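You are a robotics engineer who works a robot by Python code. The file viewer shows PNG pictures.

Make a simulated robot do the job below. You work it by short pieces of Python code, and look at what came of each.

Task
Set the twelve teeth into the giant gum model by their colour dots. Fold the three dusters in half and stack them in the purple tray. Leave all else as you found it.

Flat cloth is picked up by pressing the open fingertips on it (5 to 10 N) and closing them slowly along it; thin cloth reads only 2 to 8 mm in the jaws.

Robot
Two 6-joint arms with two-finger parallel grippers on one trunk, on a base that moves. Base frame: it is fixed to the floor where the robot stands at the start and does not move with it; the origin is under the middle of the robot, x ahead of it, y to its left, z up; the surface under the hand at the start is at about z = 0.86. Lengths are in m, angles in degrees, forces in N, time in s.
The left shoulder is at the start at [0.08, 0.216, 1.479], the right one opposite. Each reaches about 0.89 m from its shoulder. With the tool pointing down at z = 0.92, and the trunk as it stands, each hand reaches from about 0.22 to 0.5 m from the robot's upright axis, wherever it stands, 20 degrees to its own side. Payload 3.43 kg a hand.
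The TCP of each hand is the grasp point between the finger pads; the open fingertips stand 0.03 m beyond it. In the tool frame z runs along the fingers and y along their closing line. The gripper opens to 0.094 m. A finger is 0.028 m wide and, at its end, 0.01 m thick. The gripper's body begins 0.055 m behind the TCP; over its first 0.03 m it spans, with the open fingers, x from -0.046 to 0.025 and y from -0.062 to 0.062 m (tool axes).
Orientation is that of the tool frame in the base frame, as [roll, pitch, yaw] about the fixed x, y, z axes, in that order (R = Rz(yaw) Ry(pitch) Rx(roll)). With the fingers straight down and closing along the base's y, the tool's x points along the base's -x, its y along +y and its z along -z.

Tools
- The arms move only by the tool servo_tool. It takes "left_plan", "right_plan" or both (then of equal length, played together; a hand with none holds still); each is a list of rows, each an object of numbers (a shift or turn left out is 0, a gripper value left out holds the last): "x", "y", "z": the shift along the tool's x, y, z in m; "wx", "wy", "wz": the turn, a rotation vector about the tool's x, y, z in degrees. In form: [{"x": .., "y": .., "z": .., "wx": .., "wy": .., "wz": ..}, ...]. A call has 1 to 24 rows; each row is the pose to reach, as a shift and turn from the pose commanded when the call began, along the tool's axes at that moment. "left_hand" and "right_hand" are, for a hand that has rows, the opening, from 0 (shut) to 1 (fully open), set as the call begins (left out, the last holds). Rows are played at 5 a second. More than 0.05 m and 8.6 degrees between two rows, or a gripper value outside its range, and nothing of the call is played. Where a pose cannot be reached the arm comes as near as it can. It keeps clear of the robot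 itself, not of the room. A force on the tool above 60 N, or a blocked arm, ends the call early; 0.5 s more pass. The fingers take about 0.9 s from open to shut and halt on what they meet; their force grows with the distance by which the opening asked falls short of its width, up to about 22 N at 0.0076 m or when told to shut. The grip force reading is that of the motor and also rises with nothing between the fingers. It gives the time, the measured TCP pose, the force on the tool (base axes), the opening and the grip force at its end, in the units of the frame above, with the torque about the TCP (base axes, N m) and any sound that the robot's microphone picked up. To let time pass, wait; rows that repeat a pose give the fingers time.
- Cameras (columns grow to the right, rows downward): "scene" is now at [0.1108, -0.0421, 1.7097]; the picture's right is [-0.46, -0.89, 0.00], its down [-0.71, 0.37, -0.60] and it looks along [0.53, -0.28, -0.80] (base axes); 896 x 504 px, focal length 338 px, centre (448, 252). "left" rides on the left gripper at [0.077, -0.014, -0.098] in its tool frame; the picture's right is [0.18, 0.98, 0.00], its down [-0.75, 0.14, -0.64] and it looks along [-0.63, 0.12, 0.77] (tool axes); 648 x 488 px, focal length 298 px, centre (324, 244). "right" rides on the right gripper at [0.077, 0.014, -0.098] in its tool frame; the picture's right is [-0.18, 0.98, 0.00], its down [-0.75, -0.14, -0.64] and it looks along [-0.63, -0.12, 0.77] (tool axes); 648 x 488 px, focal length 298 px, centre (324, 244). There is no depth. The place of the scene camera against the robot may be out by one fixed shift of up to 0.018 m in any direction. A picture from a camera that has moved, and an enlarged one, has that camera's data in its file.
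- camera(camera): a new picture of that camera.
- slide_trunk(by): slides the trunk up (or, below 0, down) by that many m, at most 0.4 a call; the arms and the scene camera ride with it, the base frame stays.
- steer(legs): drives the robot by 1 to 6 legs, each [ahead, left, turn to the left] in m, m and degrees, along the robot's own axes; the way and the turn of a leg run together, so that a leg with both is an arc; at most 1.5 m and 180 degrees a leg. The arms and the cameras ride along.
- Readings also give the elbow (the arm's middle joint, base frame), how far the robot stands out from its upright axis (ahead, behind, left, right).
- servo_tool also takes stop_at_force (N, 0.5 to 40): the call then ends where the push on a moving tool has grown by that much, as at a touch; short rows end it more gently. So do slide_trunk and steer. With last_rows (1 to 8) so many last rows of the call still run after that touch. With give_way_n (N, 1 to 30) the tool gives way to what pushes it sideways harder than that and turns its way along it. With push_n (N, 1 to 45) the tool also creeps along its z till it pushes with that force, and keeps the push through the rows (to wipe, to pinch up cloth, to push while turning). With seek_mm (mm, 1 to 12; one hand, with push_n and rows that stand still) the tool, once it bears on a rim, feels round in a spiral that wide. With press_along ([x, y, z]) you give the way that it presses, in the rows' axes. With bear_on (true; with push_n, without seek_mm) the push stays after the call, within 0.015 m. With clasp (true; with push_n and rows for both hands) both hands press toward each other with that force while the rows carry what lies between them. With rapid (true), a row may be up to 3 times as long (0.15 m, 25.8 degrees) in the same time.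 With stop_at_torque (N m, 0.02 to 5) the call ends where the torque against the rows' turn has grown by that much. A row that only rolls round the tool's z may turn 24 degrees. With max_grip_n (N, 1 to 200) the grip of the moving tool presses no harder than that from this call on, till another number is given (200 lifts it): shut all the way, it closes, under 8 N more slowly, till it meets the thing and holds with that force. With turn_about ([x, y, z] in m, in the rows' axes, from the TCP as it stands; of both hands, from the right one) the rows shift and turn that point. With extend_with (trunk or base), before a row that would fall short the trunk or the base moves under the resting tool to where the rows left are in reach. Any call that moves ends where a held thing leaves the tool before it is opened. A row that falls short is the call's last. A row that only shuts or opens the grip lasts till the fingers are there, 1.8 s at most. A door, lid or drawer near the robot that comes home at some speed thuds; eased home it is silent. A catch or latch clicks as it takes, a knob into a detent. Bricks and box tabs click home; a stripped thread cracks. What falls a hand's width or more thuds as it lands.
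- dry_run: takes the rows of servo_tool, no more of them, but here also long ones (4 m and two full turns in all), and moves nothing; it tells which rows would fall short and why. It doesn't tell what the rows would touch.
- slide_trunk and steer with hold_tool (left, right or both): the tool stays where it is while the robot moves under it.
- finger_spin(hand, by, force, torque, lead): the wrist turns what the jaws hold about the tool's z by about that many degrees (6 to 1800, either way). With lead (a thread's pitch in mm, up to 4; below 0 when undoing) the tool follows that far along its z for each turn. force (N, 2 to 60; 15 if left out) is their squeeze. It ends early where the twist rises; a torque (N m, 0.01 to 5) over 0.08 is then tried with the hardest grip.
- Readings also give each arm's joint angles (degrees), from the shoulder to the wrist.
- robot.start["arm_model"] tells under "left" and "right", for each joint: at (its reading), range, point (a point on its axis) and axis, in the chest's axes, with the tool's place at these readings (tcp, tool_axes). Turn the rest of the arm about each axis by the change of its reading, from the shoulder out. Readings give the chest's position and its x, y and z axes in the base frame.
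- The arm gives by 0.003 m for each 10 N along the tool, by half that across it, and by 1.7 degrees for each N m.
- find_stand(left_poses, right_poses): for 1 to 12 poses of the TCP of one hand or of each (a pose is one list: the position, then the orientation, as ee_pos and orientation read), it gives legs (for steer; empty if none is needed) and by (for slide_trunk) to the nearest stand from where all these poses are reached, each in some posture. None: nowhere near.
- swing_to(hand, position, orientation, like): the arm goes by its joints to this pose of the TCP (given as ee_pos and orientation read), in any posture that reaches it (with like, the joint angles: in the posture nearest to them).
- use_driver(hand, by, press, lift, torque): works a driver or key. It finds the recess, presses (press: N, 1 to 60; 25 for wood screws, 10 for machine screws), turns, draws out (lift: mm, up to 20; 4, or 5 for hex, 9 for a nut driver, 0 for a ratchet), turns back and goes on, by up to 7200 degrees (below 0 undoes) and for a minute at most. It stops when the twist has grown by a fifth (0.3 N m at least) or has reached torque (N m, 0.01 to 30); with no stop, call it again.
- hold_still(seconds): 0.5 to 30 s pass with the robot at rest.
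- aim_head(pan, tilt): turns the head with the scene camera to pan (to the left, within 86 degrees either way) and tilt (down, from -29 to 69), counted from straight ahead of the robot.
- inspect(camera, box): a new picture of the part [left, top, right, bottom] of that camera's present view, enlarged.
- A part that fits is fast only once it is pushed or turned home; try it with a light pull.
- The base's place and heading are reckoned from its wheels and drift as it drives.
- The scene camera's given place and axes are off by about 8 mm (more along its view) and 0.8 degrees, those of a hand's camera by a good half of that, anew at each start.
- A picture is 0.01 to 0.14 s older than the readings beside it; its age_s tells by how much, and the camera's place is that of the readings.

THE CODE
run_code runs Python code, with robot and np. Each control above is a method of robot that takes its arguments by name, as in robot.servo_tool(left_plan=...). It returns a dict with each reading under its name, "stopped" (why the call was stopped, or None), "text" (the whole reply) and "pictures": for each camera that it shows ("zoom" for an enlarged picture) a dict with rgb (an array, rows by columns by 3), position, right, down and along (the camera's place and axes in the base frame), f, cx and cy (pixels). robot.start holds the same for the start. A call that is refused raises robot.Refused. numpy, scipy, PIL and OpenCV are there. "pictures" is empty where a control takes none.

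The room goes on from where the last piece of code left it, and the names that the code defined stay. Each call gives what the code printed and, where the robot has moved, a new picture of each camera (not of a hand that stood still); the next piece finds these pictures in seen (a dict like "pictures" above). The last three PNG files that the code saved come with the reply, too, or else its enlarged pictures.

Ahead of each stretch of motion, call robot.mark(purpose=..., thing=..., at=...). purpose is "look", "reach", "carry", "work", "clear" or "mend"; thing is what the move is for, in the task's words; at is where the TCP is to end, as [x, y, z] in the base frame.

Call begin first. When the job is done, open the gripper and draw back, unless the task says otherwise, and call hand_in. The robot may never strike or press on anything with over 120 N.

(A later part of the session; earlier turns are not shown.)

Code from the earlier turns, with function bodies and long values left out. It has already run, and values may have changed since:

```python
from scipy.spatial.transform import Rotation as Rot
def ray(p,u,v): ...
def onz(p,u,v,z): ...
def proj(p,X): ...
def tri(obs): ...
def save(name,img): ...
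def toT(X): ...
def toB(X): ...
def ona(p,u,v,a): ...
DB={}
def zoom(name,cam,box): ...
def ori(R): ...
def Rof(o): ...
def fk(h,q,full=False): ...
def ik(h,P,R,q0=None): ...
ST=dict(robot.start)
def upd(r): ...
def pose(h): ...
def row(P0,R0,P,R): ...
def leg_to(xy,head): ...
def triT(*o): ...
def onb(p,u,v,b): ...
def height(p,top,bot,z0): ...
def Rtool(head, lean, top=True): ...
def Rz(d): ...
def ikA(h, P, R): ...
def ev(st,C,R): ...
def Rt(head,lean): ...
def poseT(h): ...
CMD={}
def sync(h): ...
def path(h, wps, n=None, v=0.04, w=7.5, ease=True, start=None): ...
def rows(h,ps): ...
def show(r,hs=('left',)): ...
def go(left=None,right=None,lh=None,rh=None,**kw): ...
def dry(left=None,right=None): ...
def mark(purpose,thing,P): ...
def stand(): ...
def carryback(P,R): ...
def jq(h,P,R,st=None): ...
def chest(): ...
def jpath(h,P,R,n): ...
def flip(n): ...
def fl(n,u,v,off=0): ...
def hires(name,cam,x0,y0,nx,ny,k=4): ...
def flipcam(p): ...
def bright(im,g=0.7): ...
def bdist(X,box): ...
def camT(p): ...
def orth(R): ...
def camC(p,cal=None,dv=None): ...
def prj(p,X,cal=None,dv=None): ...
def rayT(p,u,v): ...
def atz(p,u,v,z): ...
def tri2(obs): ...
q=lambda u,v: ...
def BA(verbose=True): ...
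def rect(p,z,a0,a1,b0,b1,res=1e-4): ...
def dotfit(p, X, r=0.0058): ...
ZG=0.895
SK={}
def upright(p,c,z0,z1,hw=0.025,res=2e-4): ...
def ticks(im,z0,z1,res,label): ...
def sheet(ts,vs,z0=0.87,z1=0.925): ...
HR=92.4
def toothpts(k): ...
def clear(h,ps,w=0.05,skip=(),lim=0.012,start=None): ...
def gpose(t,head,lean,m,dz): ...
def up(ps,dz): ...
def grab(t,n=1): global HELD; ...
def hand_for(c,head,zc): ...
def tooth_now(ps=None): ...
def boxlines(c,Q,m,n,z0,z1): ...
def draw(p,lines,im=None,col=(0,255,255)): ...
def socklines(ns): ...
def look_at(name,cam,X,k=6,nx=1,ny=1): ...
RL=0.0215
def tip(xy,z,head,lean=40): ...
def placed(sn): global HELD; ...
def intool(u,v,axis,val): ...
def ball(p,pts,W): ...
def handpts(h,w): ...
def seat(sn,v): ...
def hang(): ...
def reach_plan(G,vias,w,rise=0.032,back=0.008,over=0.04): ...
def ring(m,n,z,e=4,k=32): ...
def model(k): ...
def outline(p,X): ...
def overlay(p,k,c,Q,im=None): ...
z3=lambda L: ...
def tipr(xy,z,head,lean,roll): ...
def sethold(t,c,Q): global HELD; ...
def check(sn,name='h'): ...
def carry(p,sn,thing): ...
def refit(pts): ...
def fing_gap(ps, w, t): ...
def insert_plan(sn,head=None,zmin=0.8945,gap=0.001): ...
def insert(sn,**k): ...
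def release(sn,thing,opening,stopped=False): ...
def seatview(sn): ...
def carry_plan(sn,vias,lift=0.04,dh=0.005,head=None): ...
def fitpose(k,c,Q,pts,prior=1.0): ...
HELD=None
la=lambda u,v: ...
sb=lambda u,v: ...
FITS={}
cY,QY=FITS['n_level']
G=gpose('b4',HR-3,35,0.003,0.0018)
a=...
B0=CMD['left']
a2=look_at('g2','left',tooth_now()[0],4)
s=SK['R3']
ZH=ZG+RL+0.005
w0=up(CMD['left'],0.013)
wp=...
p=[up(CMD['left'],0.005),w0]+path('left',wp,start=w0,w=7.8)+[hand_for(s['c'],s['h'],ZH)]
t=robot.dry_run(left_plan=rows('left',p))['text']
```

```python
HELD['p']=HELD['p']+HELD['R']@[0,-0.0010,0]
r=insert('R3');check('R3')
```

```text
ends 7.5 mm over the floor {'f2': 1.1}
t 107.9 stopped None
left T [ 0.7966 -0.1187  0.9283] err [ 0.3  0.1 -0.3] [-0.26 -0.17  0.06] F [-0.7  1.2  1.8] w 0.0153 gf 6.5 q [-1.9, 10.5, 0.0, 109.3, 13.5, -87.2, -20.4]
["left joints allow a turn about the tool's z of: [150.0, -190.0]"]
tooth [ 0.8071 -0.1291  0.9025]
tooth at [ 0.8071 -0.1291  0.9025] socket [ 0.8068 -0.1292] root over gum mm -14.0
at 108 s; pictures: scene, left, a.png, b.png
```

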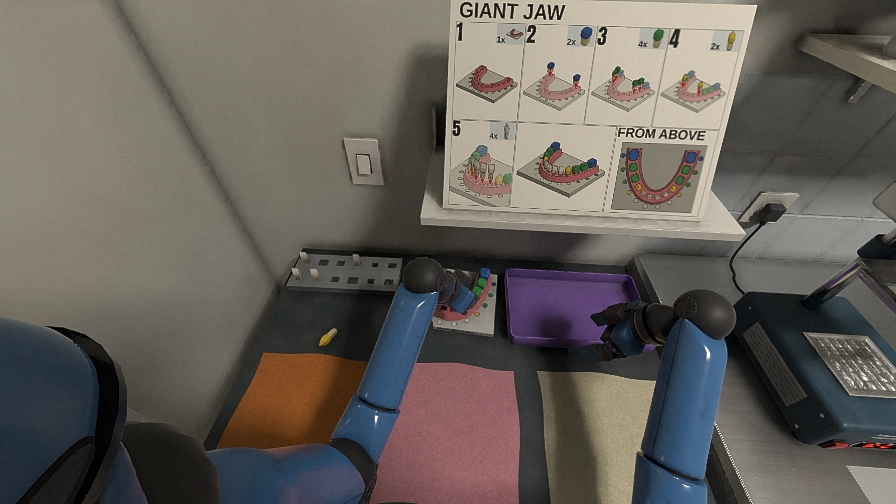

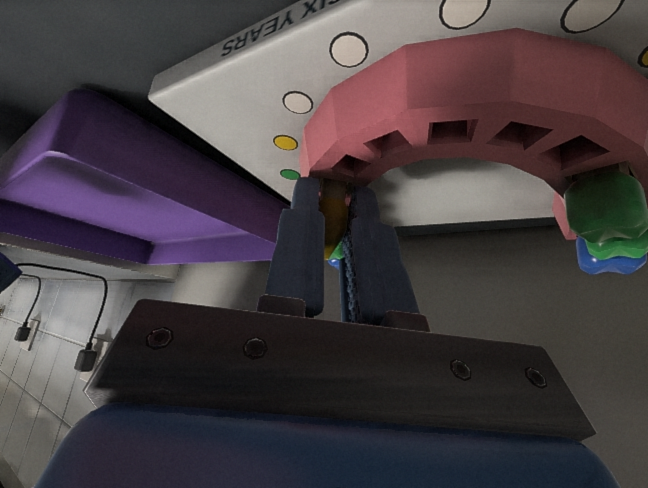

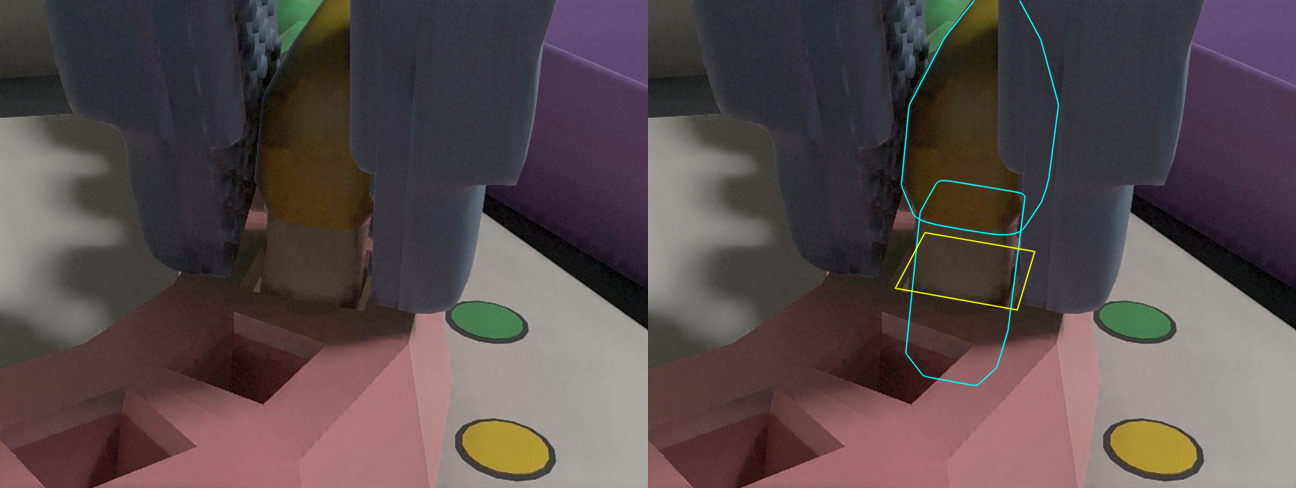

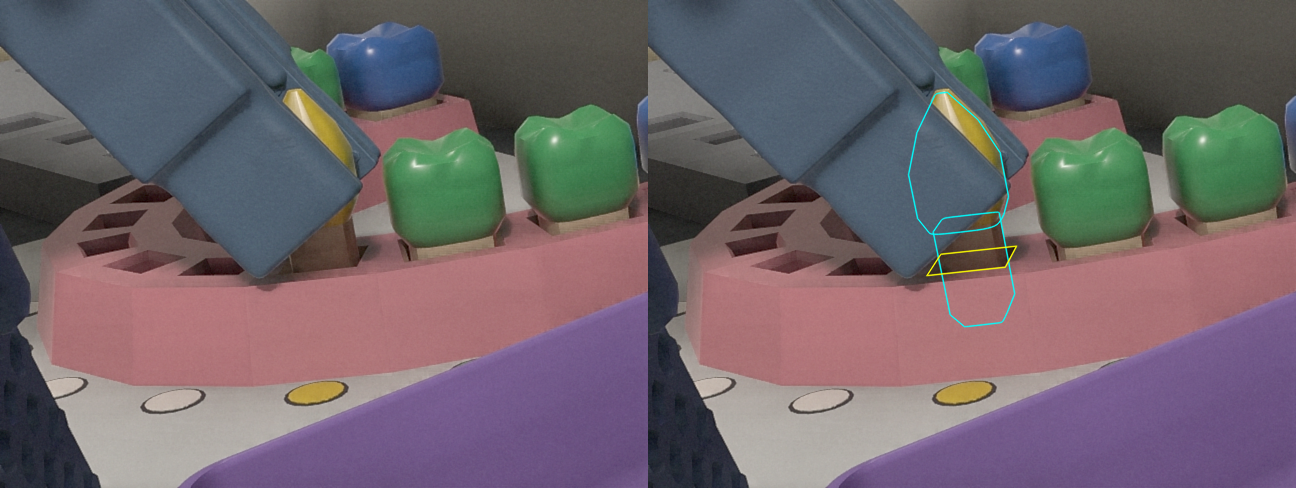

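```python
release('R3','second yellow canine',0.35);seatview('R3')
hY=np.degrees(np.arctan2(-QY[1,2],-QY[0,2]));dY=np.array([np.cos(np.radians(hY)),np.sin(np.radians(hY)),0]);Bc=cY+0.009*QY[:,2]
th=38;RY=Rtool(hY,th,True);tpY=Bc+dY*0.0088;tpY[2]=0.8608+0.014*np.sin(np.radians(th));GY=(tpY-0.03*RY[:,2],RY)
print('heading',hY,'belt in tool',RY.T@(Bc-GY[0]),jq('left',*GY))
P,R=CMD['left'];d=R[:,2]*[1,1,0];d/=np.linalg.norm(d)
w1=(P+[0,0,0.035]-d*0.012,R);w3=(GY[0]-RY[:,2]*0.02+[0,0,0.03],RY)
pj=jpath.__code__ and None
def jseg(h,A,B,n,q0=None):
    c,Q=chest();qa,e0=ik(h,Q.T@(A[0]-c),Q.T@A[1],q0 if q0 is not None else ST[h+'_joint angles'])
    o=jq(h,*B)[0];g=qa.copy();g[[0,1,3,4,5,6]]=[o[0],o[1],o[2],-o[3],o[4],-o[5]] if h=='left' else [-o[0],o[1],o[2],o[3],o[4],o[5]]
    qb,e1=ik(h,Q.T@(B[0]-c),Q.T@B[1],g);assert e0<1 and e1<1,(e0,e1);print('q',np.round(qa),np.round(qb))
    out=[]
    for t in np.linspace(0,1,n+1)[1:]:
        p_,r_=fk(h,qa+(qb-qa)*t);out.append((Q@p_+c,Rot.from_matrix(Q@r_).as_matrix()))
    out[-1]=B;return out
def steps(ps,start):
    ps=[start]+ps;return max(np.linalg.norm(a[0]-b[0]) for a,b in zip(ps,ps[1:])),max(np.degrees(Rot.from_matrix(a[1].T@b[1]).magnitude()) for a,b in zip(ps,ps[1:]))
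print(np.degrees(Rot.from_matrix(R.T@RY).magnitude()))
pm=jseg('left',w1,w3,22);print(steps(pm,w1));clear('left',pm,0.033,start=w1,lim=0.03);print(np.array([p_ for p_,_ in pm])[::3])
```

```text
t 108.7 stopped None
left T [ 0.7968 -0.119   0.9281] err [ 0.5 -0.2 -0.5] [ 0.25 -0.08 -0.02] F [-0.   1.   1.9] w 0.0323 gf 0.0 q [-2.1, 10.7, 0.0, 109.2, 13.0, -87.5, -20.4]
["left joints allow a turn about the tool's z of: [150.0, -190.0]"]
heading -25.285601517379927 belt in tool [-0.0071 -0.      0.0248] (array([  50.,   -7.,  122.,  -33.,  -93., -127.]), array([0.3207, 0.0683, 0.956 ]), array([0.5686, 0.2444, 1.0546]))
167.67549019434287
q [ -1.  12.   0. 115.  14. -94. -19.] [  52.   -5.    0.  129.   34. -102.  131.]
(np.float64(0.01830758083326878), np.float64(8.809715009542067))
clear {'finger/plate': np.float64(29.7), 'finger/gum': np.float64(15.1), 'finger/b2': np.float64(12.4), 'finger/b4': np.float64(13.9), 'wrist/shelf': np.float64(25.3), 'forearm/shelf': np.float64(23.3)} J4min 115.0 J6min -102.0
[[ 0.7879 -0.0929  0.9613]
 [ 0.7857 -0.0401  0.955 ]
 [ 0.7773  0.0098  0.9497]
 [ 0.7636  0.056   0.9455]
 [ 0.7453  0.0981  0.9423]
 [ 0.7233  0.1355  0.9401]
 [ 0.6984  0.1681  0.9389]
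 [ 0.6715  0.1958  0.9388]]
at 109 s; pictures: scene, left, c.png
```

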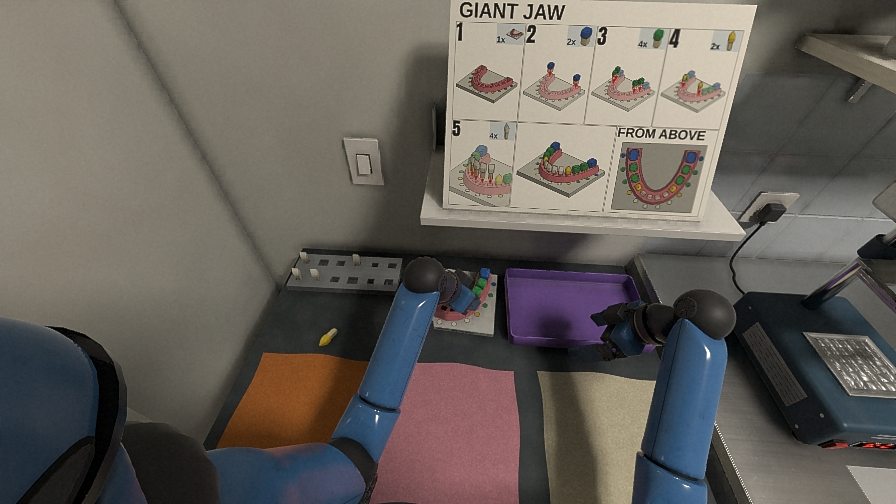

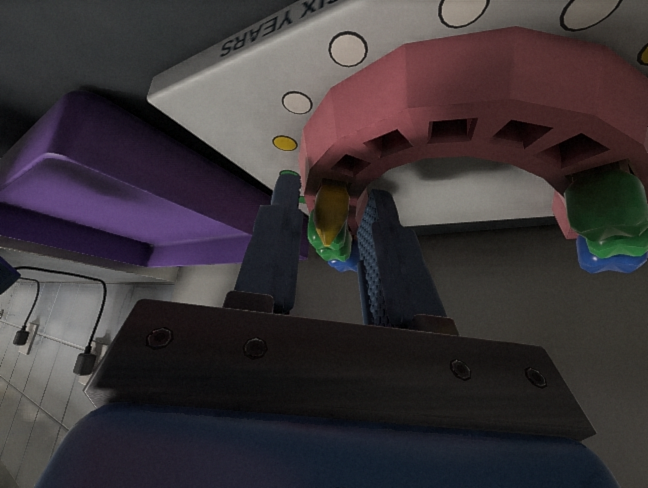

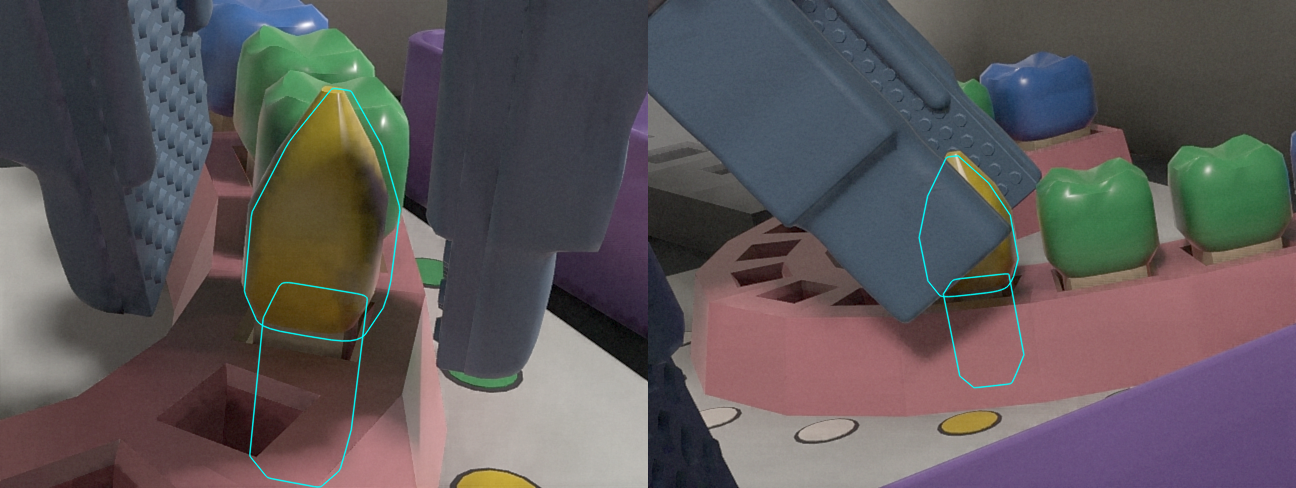

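```python
pa=[up(CMD['left'],0.012),w1];pm=jseg('left',w1,w3,23);print(steps(pm,w1));clear('left',pa,0.033)
mark('clear','second yellow canine',w1[0]);go(pa)
t=robot.dry_run(left_plan=rows('left',pm))['text'];print(t)
if 'every row' in t:
    mark('mend','fallen yellow canine',GY[0]);r=go(pm)
    a=look_at('y2l','left',cY,4);save('a.png',np.hstack([bright(a['rgb']),overlay(a,'Y',cY,QY)]))
```

```text
q [ -1.  12.   0. 115.  14. -94. -19.] [  52.   -5.    0.  129.   34. -102.  131.]
(np.float64(0.017517267141119817), np.float64(8.426708365698888))
clear {'finger/gum': np.float64(4.0), 'finger/f2': np.float64(6.5), 'finger/b4': np.float64(7.0)} J4min 110.0 J6min -94.0
t 109.6 stopped None
left T [ 0.787  -0.1107  0.9638] err [-0.2  0.3  0.2] [ 0.19 -0.16  0.08] F [ 0.4  0.8 -1.4] w 0.0323 gf 0.0 q [-1.3, 11.6, 0.0, 115.1, 13.4, -94.2, -19.5]
["left joints allow a turn about the tool's z of: [150.0, -190.0]"]
left hand would fall short: row 22, 23 (row 22: joint 6 at its end (1 is at the shoulder); short by 0.004 m and 61.0 degrees; another posture of the arm reaches the last pose; with extend_with the robot looks for a place from which the rows are in reach)
at 110 s; pictures: scene, left
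```

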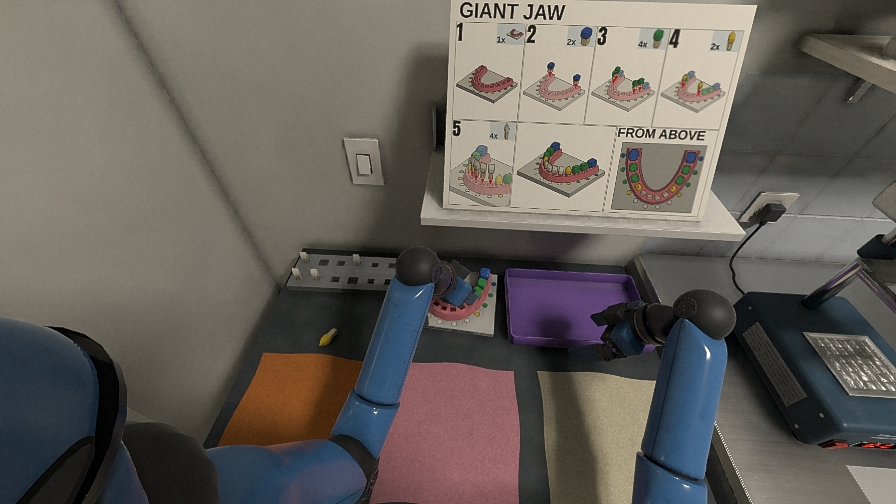

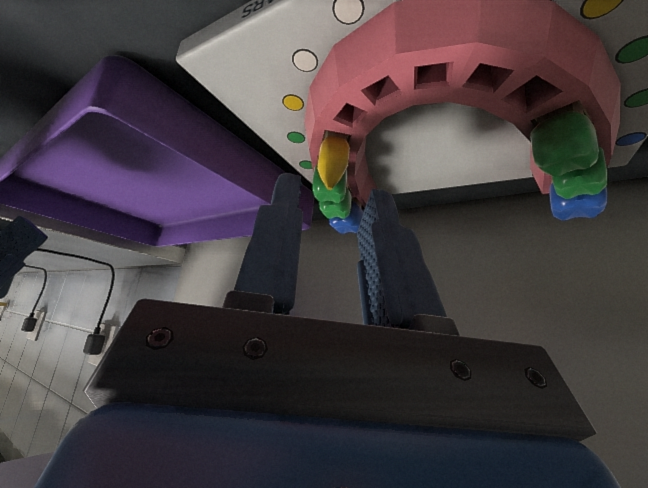

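```python
def rows(h,ps):
    out=[];prev=np.zeros(3)
    for P,R in ps:
        r=row(*CMD[h],P,R);w=np.array([r['wx'],r['wy'],r['wz']]);n=np.linalg.norm(w)
        if n>90:
            w2=w*(n-360)/n
            if np.linalg.norm(w2-prev)<np.linalg.norm(w-prev):w=w2
        r.update(wx=float(w[0]),wy=float(w[1]),wz=float(w[2]));prev=w;out.append(r)
    return out
t=robot.dry_run(left_plan=rows('left',pm))['text'];print(t)
if 'every row' in t:
    mark('mend','fallen yellow canine',GY[0])
    try:r=go(pm)
    except robot.Refused as e:
        print(e);go(pm[:12]);r=go(pm[12:])
    a=look_at('y2l','left',cY,4);save('a.png',np.hstack([bright(a['rgb']),overlay(a,'Y',cY,QY)]))
```

```text
every row is in reach
t 114.6 stopped None
left T [0.6714 0.1957 0.9385] err [-0.2 -0.1 -0.3] [-0.    0.    0.09] F [0.2 0.2 0.4] w 0.0323 gf 0.1 q [52.5, -5.1, 0.0, 128.7, 34.0, -101.5, 130.8]
["left joints allow a turn about the tool's z of: [300.0, -40.0]"]
at 115 s; pictures: scene, left, a.png
```

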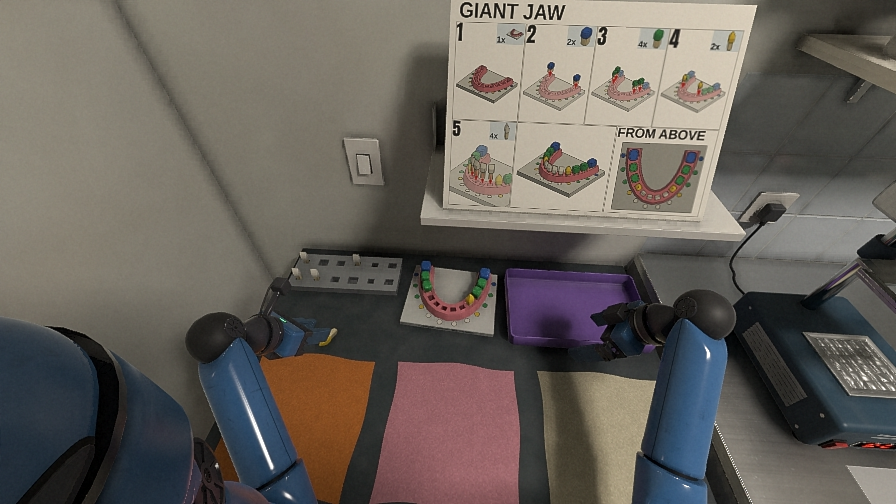

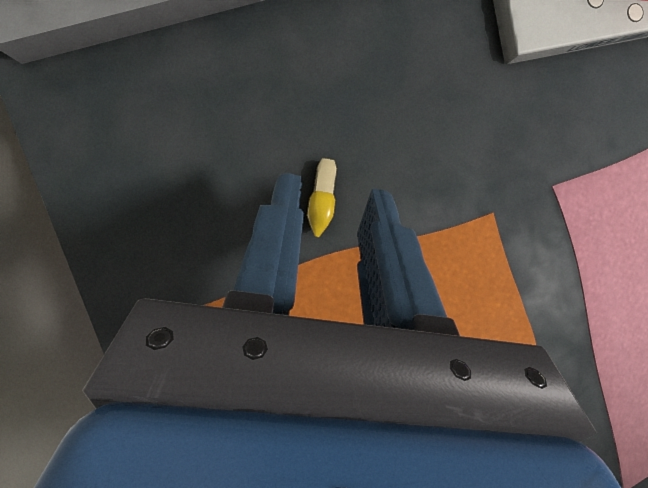

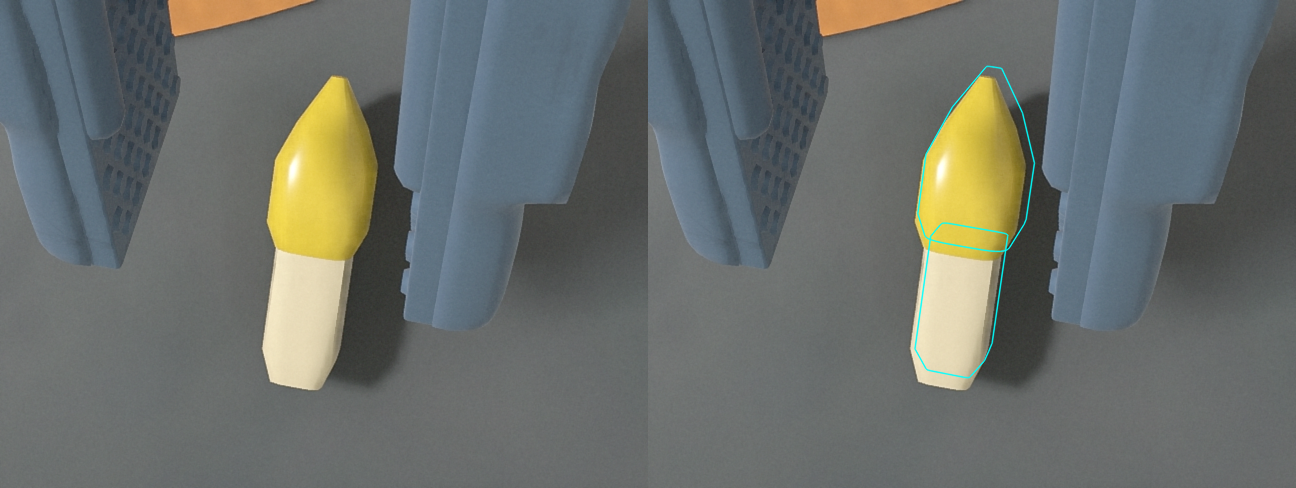

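```python
a=DB['y2l'];X0=cY+0.009*QY[:,2];uv=prj(a,X0);dl=atz(a,uv[0]-5.5,uv[1]+10,X0[2])-X0;print(dl)
cY=cY+dl;GY=(GY[0]+dl,GY[1])
p=path('left',[up(GY,0.008)],n=3,ease=False);go(p)
r=go([up(GY,0.004),up(GY,0.0005)],stop_at_force=6)
if r['stopped']:sync('left')
go([CMD['left']],lh=0.0)
a=look_at('y3l','left',cY,4);b=look_at('y3s','scene',cY,6);save('a.png',np.hstack([bright(a['rgb']),overlay(a,'Y',cY,QY)]));save('b.png',bright(b['rgb']))
```

```text
[ 0.0013 -0.0013  0.    ]
t 115.8 stopped None
left T [0.6841 0.1895 0.9005] err [ 0.1  0.3 -0.6] [ 0.14 -0.07  0.01] F [-0.4  0.6  0.5] w 0.0323 gf 0.1 q [50.0, -6.7, 0.0, 122.8, 32.4, -94.2, 128.4]
["left joints allow a turn about the tool's z of: [300.0, -40.0]"]
t 116.7 stopped None
left T [0.6843 0.1894 0.8932] err [ 0.4  0.2 -0.4] [ 0.14 -0.07 -0.09] F [-0.2  0.6  0.4] w 0.0323 gf 0.1 q [50.0, -7.1, 0.0, 121.8, 32.3, -92.9, 127.6]
["left joints allow a turn about the tool's z of: [300.0, -40.0]"]
t 118.8 stopped None
left T [0.6839 0.1891 0.8933] err [-0.1 -0.  -0.3] [ 0.19  0.02 -0.09] F [ 0.   0.4 -0.9] w 0.0153 gf 6.8 q [50.0, -7.1, 0.0, 121.9, 32.3, -93.0, 127.7]
["left joints allow a turn about the tool's z of: [300.0, -40.0]"]
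at 119 s; pictures: scene, left, a.png, b.png
```

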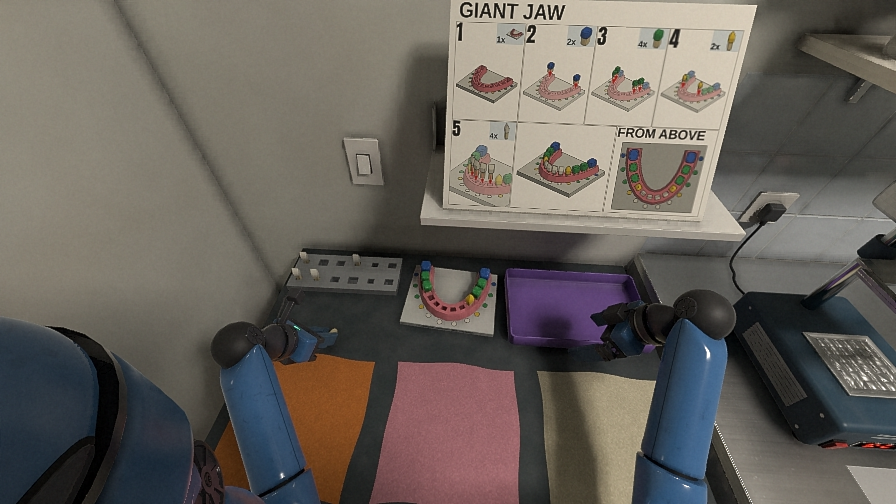

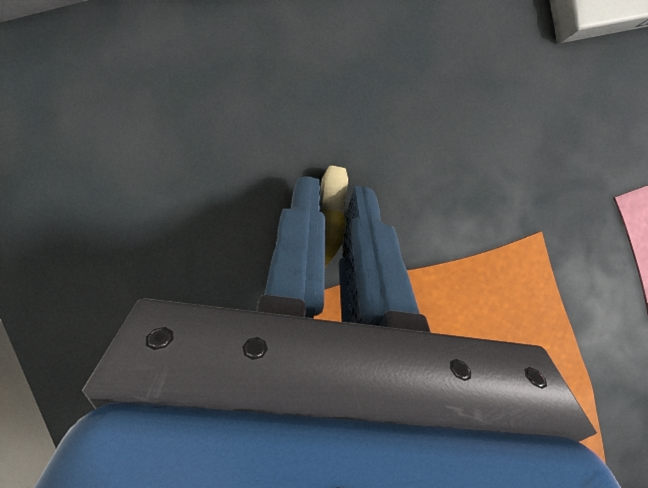

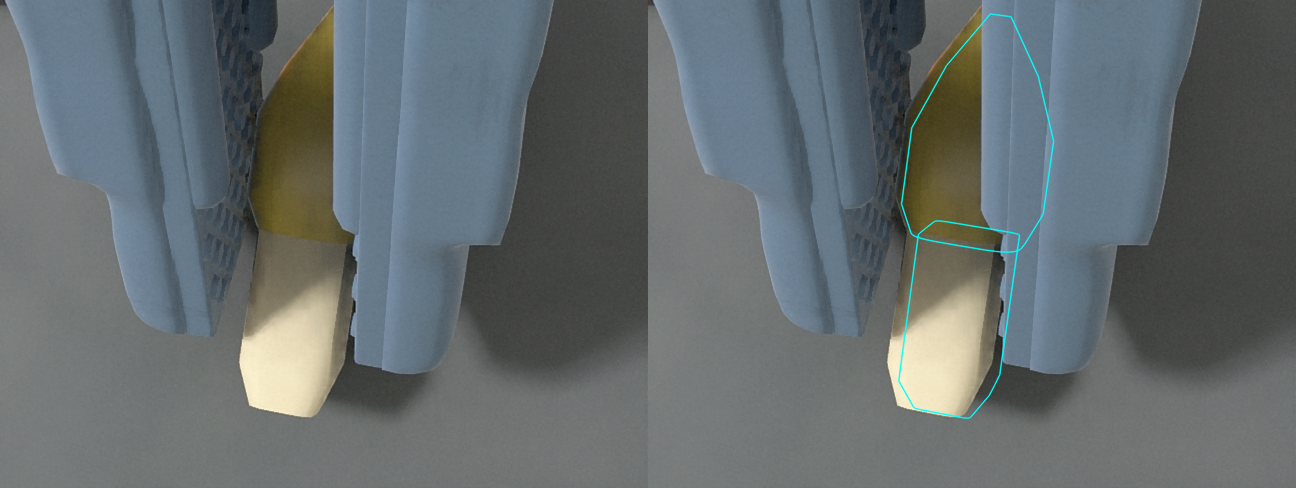

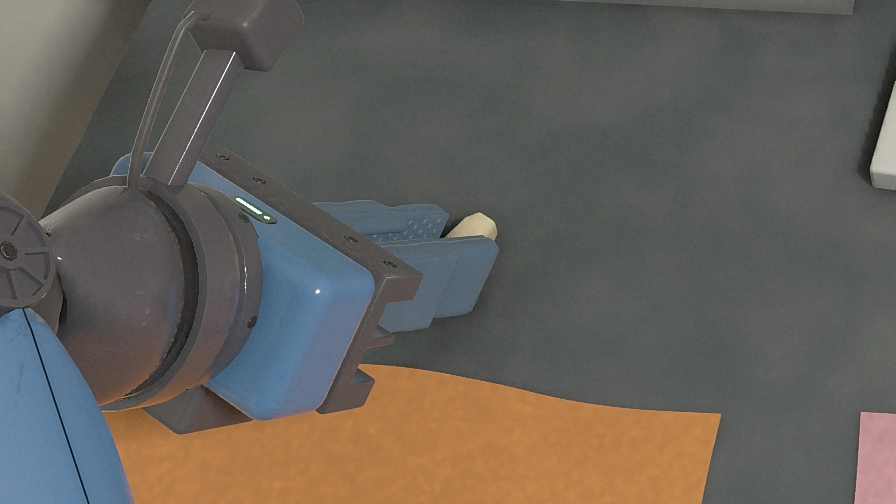

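```python
sethold('f4',cY,QY)
mark('carry','fallen yellow canine',hand_for(SK['L3']['c'],SK['L3']['h'],0.905)[0])
B0=CMD['left'];go([up(B0,z) for z in(0.001,0.003,0.006,0.010,0.015,0.02)])
a2=look_at('y4l','left',tooth_now()[0],4);save('a.png',np.hstack([overlay(a,'Y',*tooth_now(a['tcp'])),overlay(a2,'Y',*tooth_now())]))
s=SK['L3'];H=hand_for(s['c'],s['h'],ZG+RL+0.012);print(jq('left',*H),np.degrees(Rot.from_matrix(CMD['left'][1].T@H[1]).magnitude()))
pm=jseg('left',CMD['left'],H,19);print(steps(pm,CMD['left']));clear('left',pm,0.016,lim=0.03);print(np.array([tooth_now(x)[0] for x in pm])[::2])
```

```text
held [-0.0007  0.      0.0313] lean 45.667329097242515
t 120.4 stopped None
left T [0.6844 0.1899 0.9135] err [ 0.5  0.7 -0.1] [ 0.19  0.02 -0.09] F [-0.1 -1.1 -1.8] w 0.0153 gf 6.9 q [50.0, -5.8, 0.0, 124.4, 32.4, -96.3, 129.7]
["left joints allow a turn about the tool's z of: [300.0, -40.0]"]
(array([-16.,  11., 108.,  41., -95., -53.]), array([0.4186, 0.0185, 0.9718]), array([ 0.6724, -0.1333,  1.0931])) 136.28903933043864
q [ 50.  -6.   0. 124.  33. -96. 130.] [-16.  11.   0. 108. -41. -95.  53.]
(np.float64(0.021763741006814625), np.float64(7.293918746936047))
clear {'finger/table': np.float64(-8.0), 'finger/rack': np.float64(14.6), 'finger/plate': np.float64(2.2), 'finger/gum': np.float64(-1.1), 'finger/b2': np.float64(0.6), 'finger/b5': np.float64(23.5), 'held/table': np.float64(-19.9), 'held/rack': np.float64(14.3), 'held/plate': np.float64(-6.6), 'held/gum': np.float64(-8.5), 'held/b2': np.float64(0.8), 'held/b5': np.float64(28.3)} J4min 108.0 J6min -96.0
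[[ 0.7081  0.1752  0.8818]
 [ 0.7226  0.1623  0.8711]
 [ 0.7371  0.1478  0.8643]
 [ 0.7517  0.1312  0.8615]
 [ 0.766   0.112   0.8629]
 [ 0.7797  0.0896  0.8683]
 [ 0.792   0.0636  0.8777]
 [ 0.8021  0.0339  0.891 ]
 [ 0.809   0.0003  0.908 ]
 [ 0.8118 -0.0369  0.9285]]
at 120 s; pictures: scene, left, a.png
```

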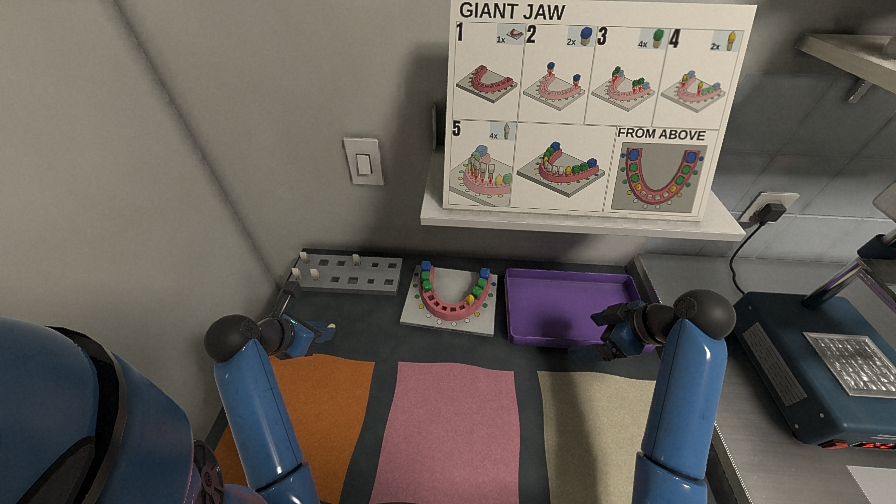

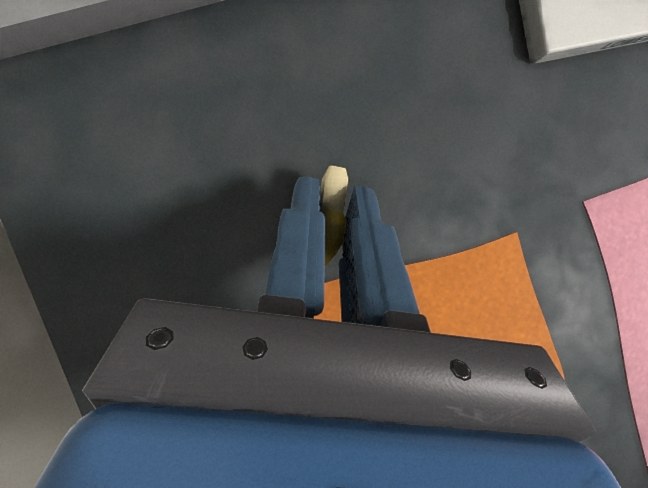

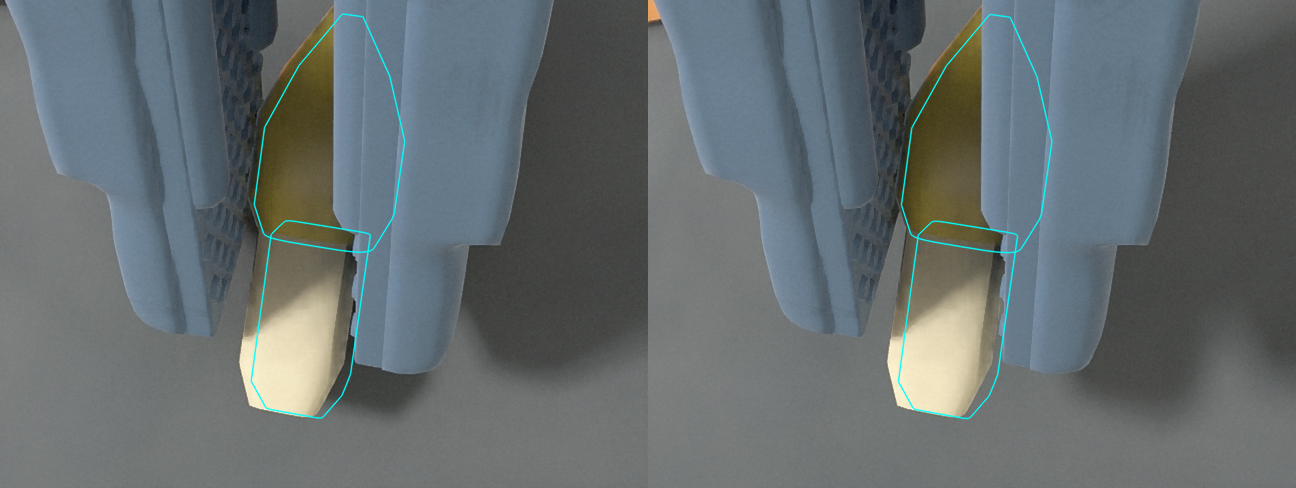

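```python
c0=tooth_now(CMD['left'])[0];K=np.array([c0,[0.712,0.15,0.915],[0.735,0.085,0.928],[0.77,0.0,0.931],[0.795,-0.03,0.930],tooth_now(H)[0]]);tk=[0,.2,.45,.72,.88,1]
p=[]
for i,(P_,R_) in enumerate(pm):
    t_=(i+1)/len(pm);c_=np.array([np.interp(t_,tk,K[:,k]) for k in range(3)]);p.append((c_-R_@HELD['p'],R_))
p.append(hand_for(s['c'],s['h'],ZG+RL+0.008))
print(steps(p,CMD['left']));clear('left',p,0.016,lim=0.025)
t=robot.dry_run(left_plan=rows('left',p))['text'];print(t)
```

```text
(np.float64(0.01913061979297534), np.float64(7.293918746936047))
clear {'finger/table': np.float64(20.8), 'finger/gum': np.float64(19.9), 'finger/b2': np.float64(15.5), 'held/table': np.float64(19.0), 'held/gum': np.float64(8.0), 'held/b2': np.float64(6.8)} J4min 107.0 J6min -109.0
every row is in reach
at 120 s; pictures: scene
```

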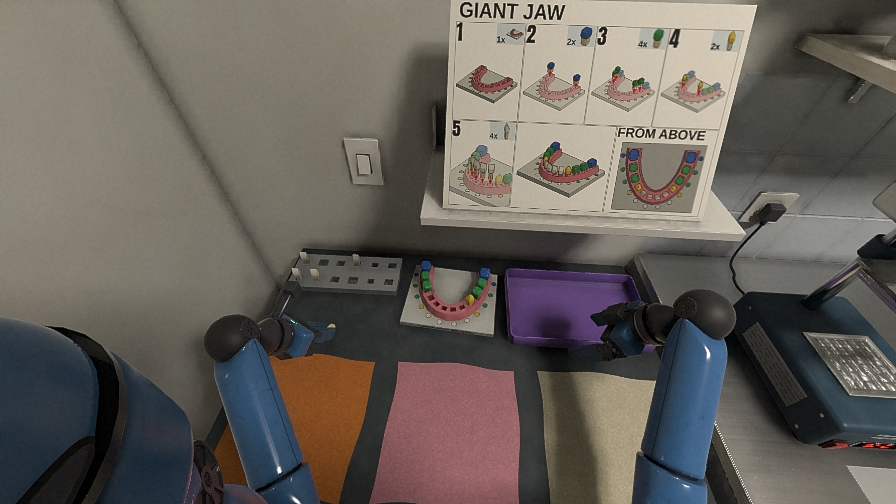

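```python
carry(p,'L3','fallen yellow canine')
b=look_at('hs','scene',tooth_now()[0],6);save('c.png',draw(b,socklines(['L3']),overlay(b,'Y',*tooth_now()),(255,255,0)))
```

```text
t 124.9 stopped None
left T [ 0.7932 -0.0497  0.946 ] err [0.1 0.2 0.1] [-0.04 -0.19 -0.11] F [-0.4  0.6 -0.9] w 0.0153 gf 6.3 q [-15.9, 10.8, 0.0, 107.6, -40.8, -93.9, 53.4]
["left joints allow a turn about the tool's z of: [220.0, -110.0]"]
tooth at [ 0.8121 -0.0368  0.9247] socket [ 0.8118 -0.0369] root over gum mm 8.2
at 125 s; pictures: scene, left, a.png, b.png, c.png
```

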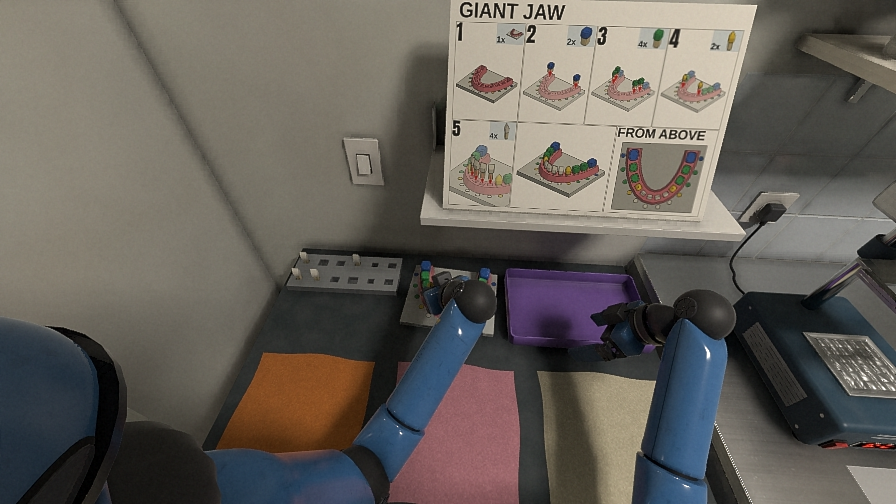

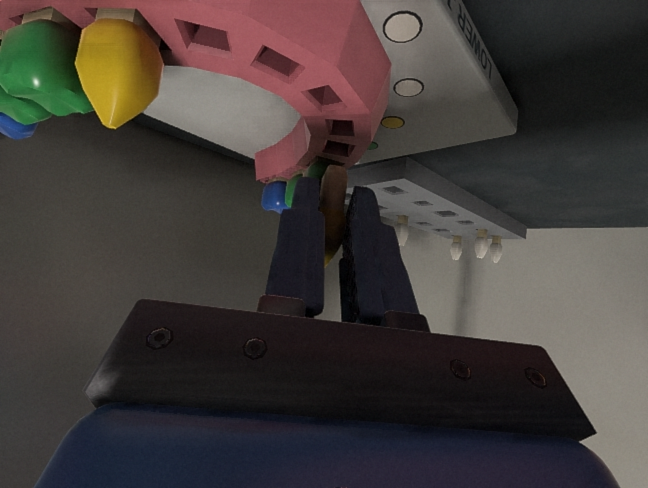

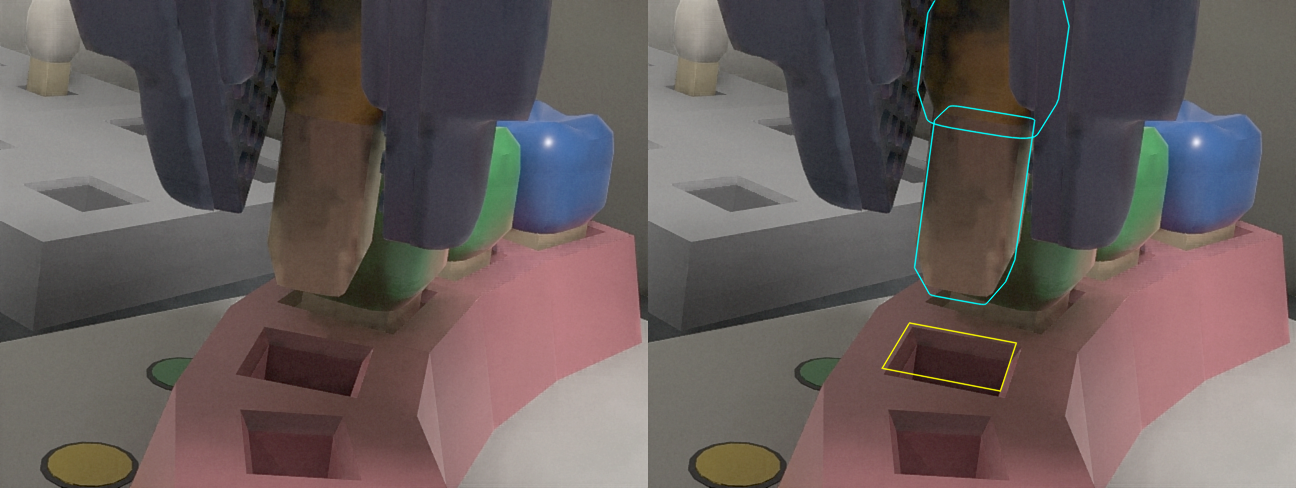

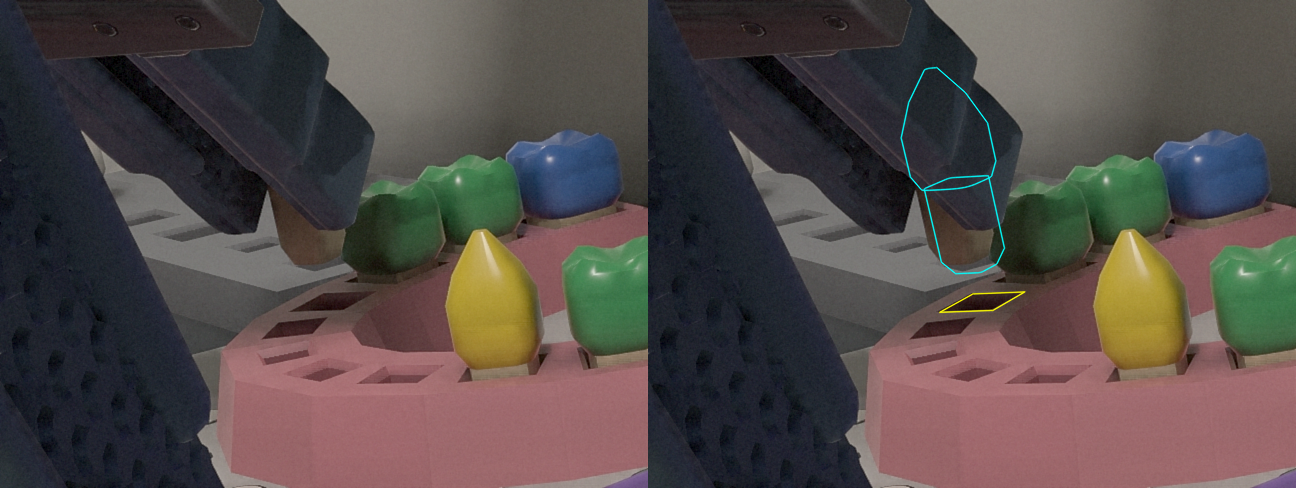

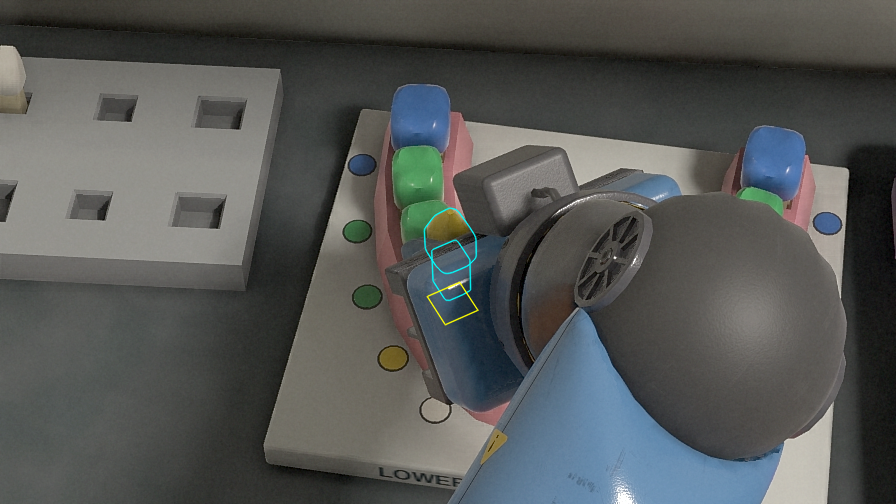

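```python
sh=lambda L:[(u-3,v-5) for u,v in L]
_fp=fitpose
def fitpose(k,c,Q,pts,prior=6.0):return _fp(k,c,Q,pts,prior)
refit([('hl','r',sh([(283,130),(275,200),(267,255),(281,288),(310,292),(339,296),(380,160),(374,230),(357,270)])),('hl','c',sh([(300,116),(350,123),(279,75)])),
('hr','r',[(270,195),(274,220),(278,245),(298,264),(320,269),(342,262)])])
p=insert_plan('L3');clear('left',p,0.016,lim=0.02)
```

```text
rms mm 0.49927564267863506
shift mm [-3.  -0.1  2.4] turn [ 1.1  1.  -0.7]
ends 13.3 mm over the floor {'b2': 4.8}
clear {'finger/gum': np.float64(1.0), 'finger/b2': np.float64(1.7), 'held/plate': np.float64(11.0), 'held/gum': np.float64(-8.0), 'held/b2': np.float64(3.7)} J4min 105.0 J6min -93.0
at 125 s; pictures: a.png
```

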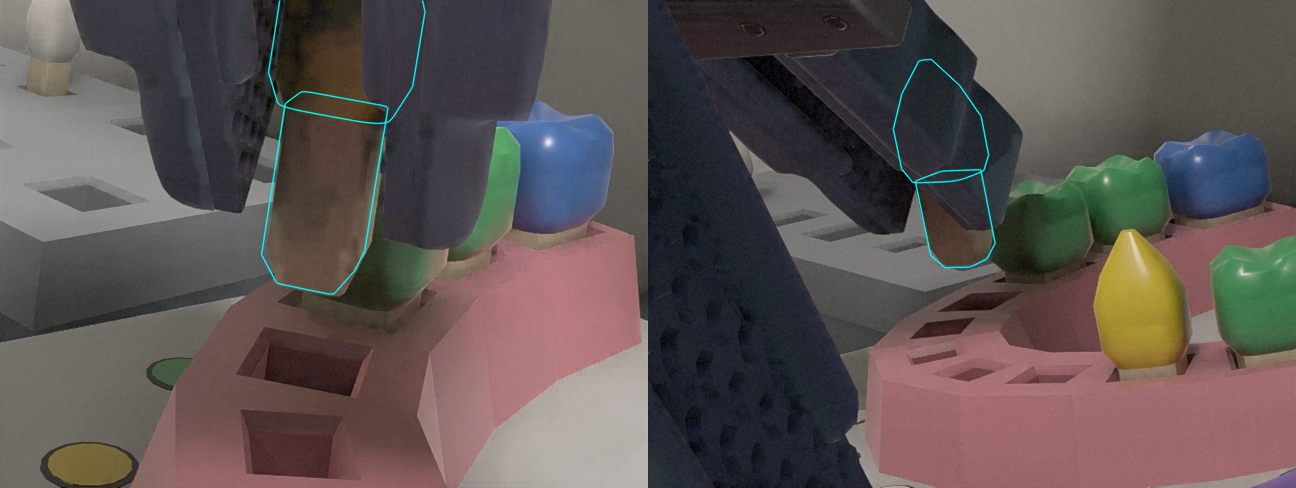

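```python
A=hand_for(s['c'],s['h'],ZG+RL+0.001)
go(path('left',[A],n=2,ease=False));check('L3')
```

```text
t 125.6 stopped None
left T [ 0.7951 -0.0478  0.9356] err [-0.   0.4 -0.5] [-0.11  0.21 -0.28] F [ 0.1 -0.3 -0.5] w 0.0153 gf 7.0 q [-15.7, 10.0, 0.0, 106.3, -40.9, -91.6, 55.6]
["left joints allow a turn about the tool's z of: [220.0, -110.0]"]
tooth at [ 0.8118 -0.0366  0.9169] socket [ 0.8118 -0.0369] root over gum mm 0.4
at 126 s; pictures: scene, left, a.png, b.png
```

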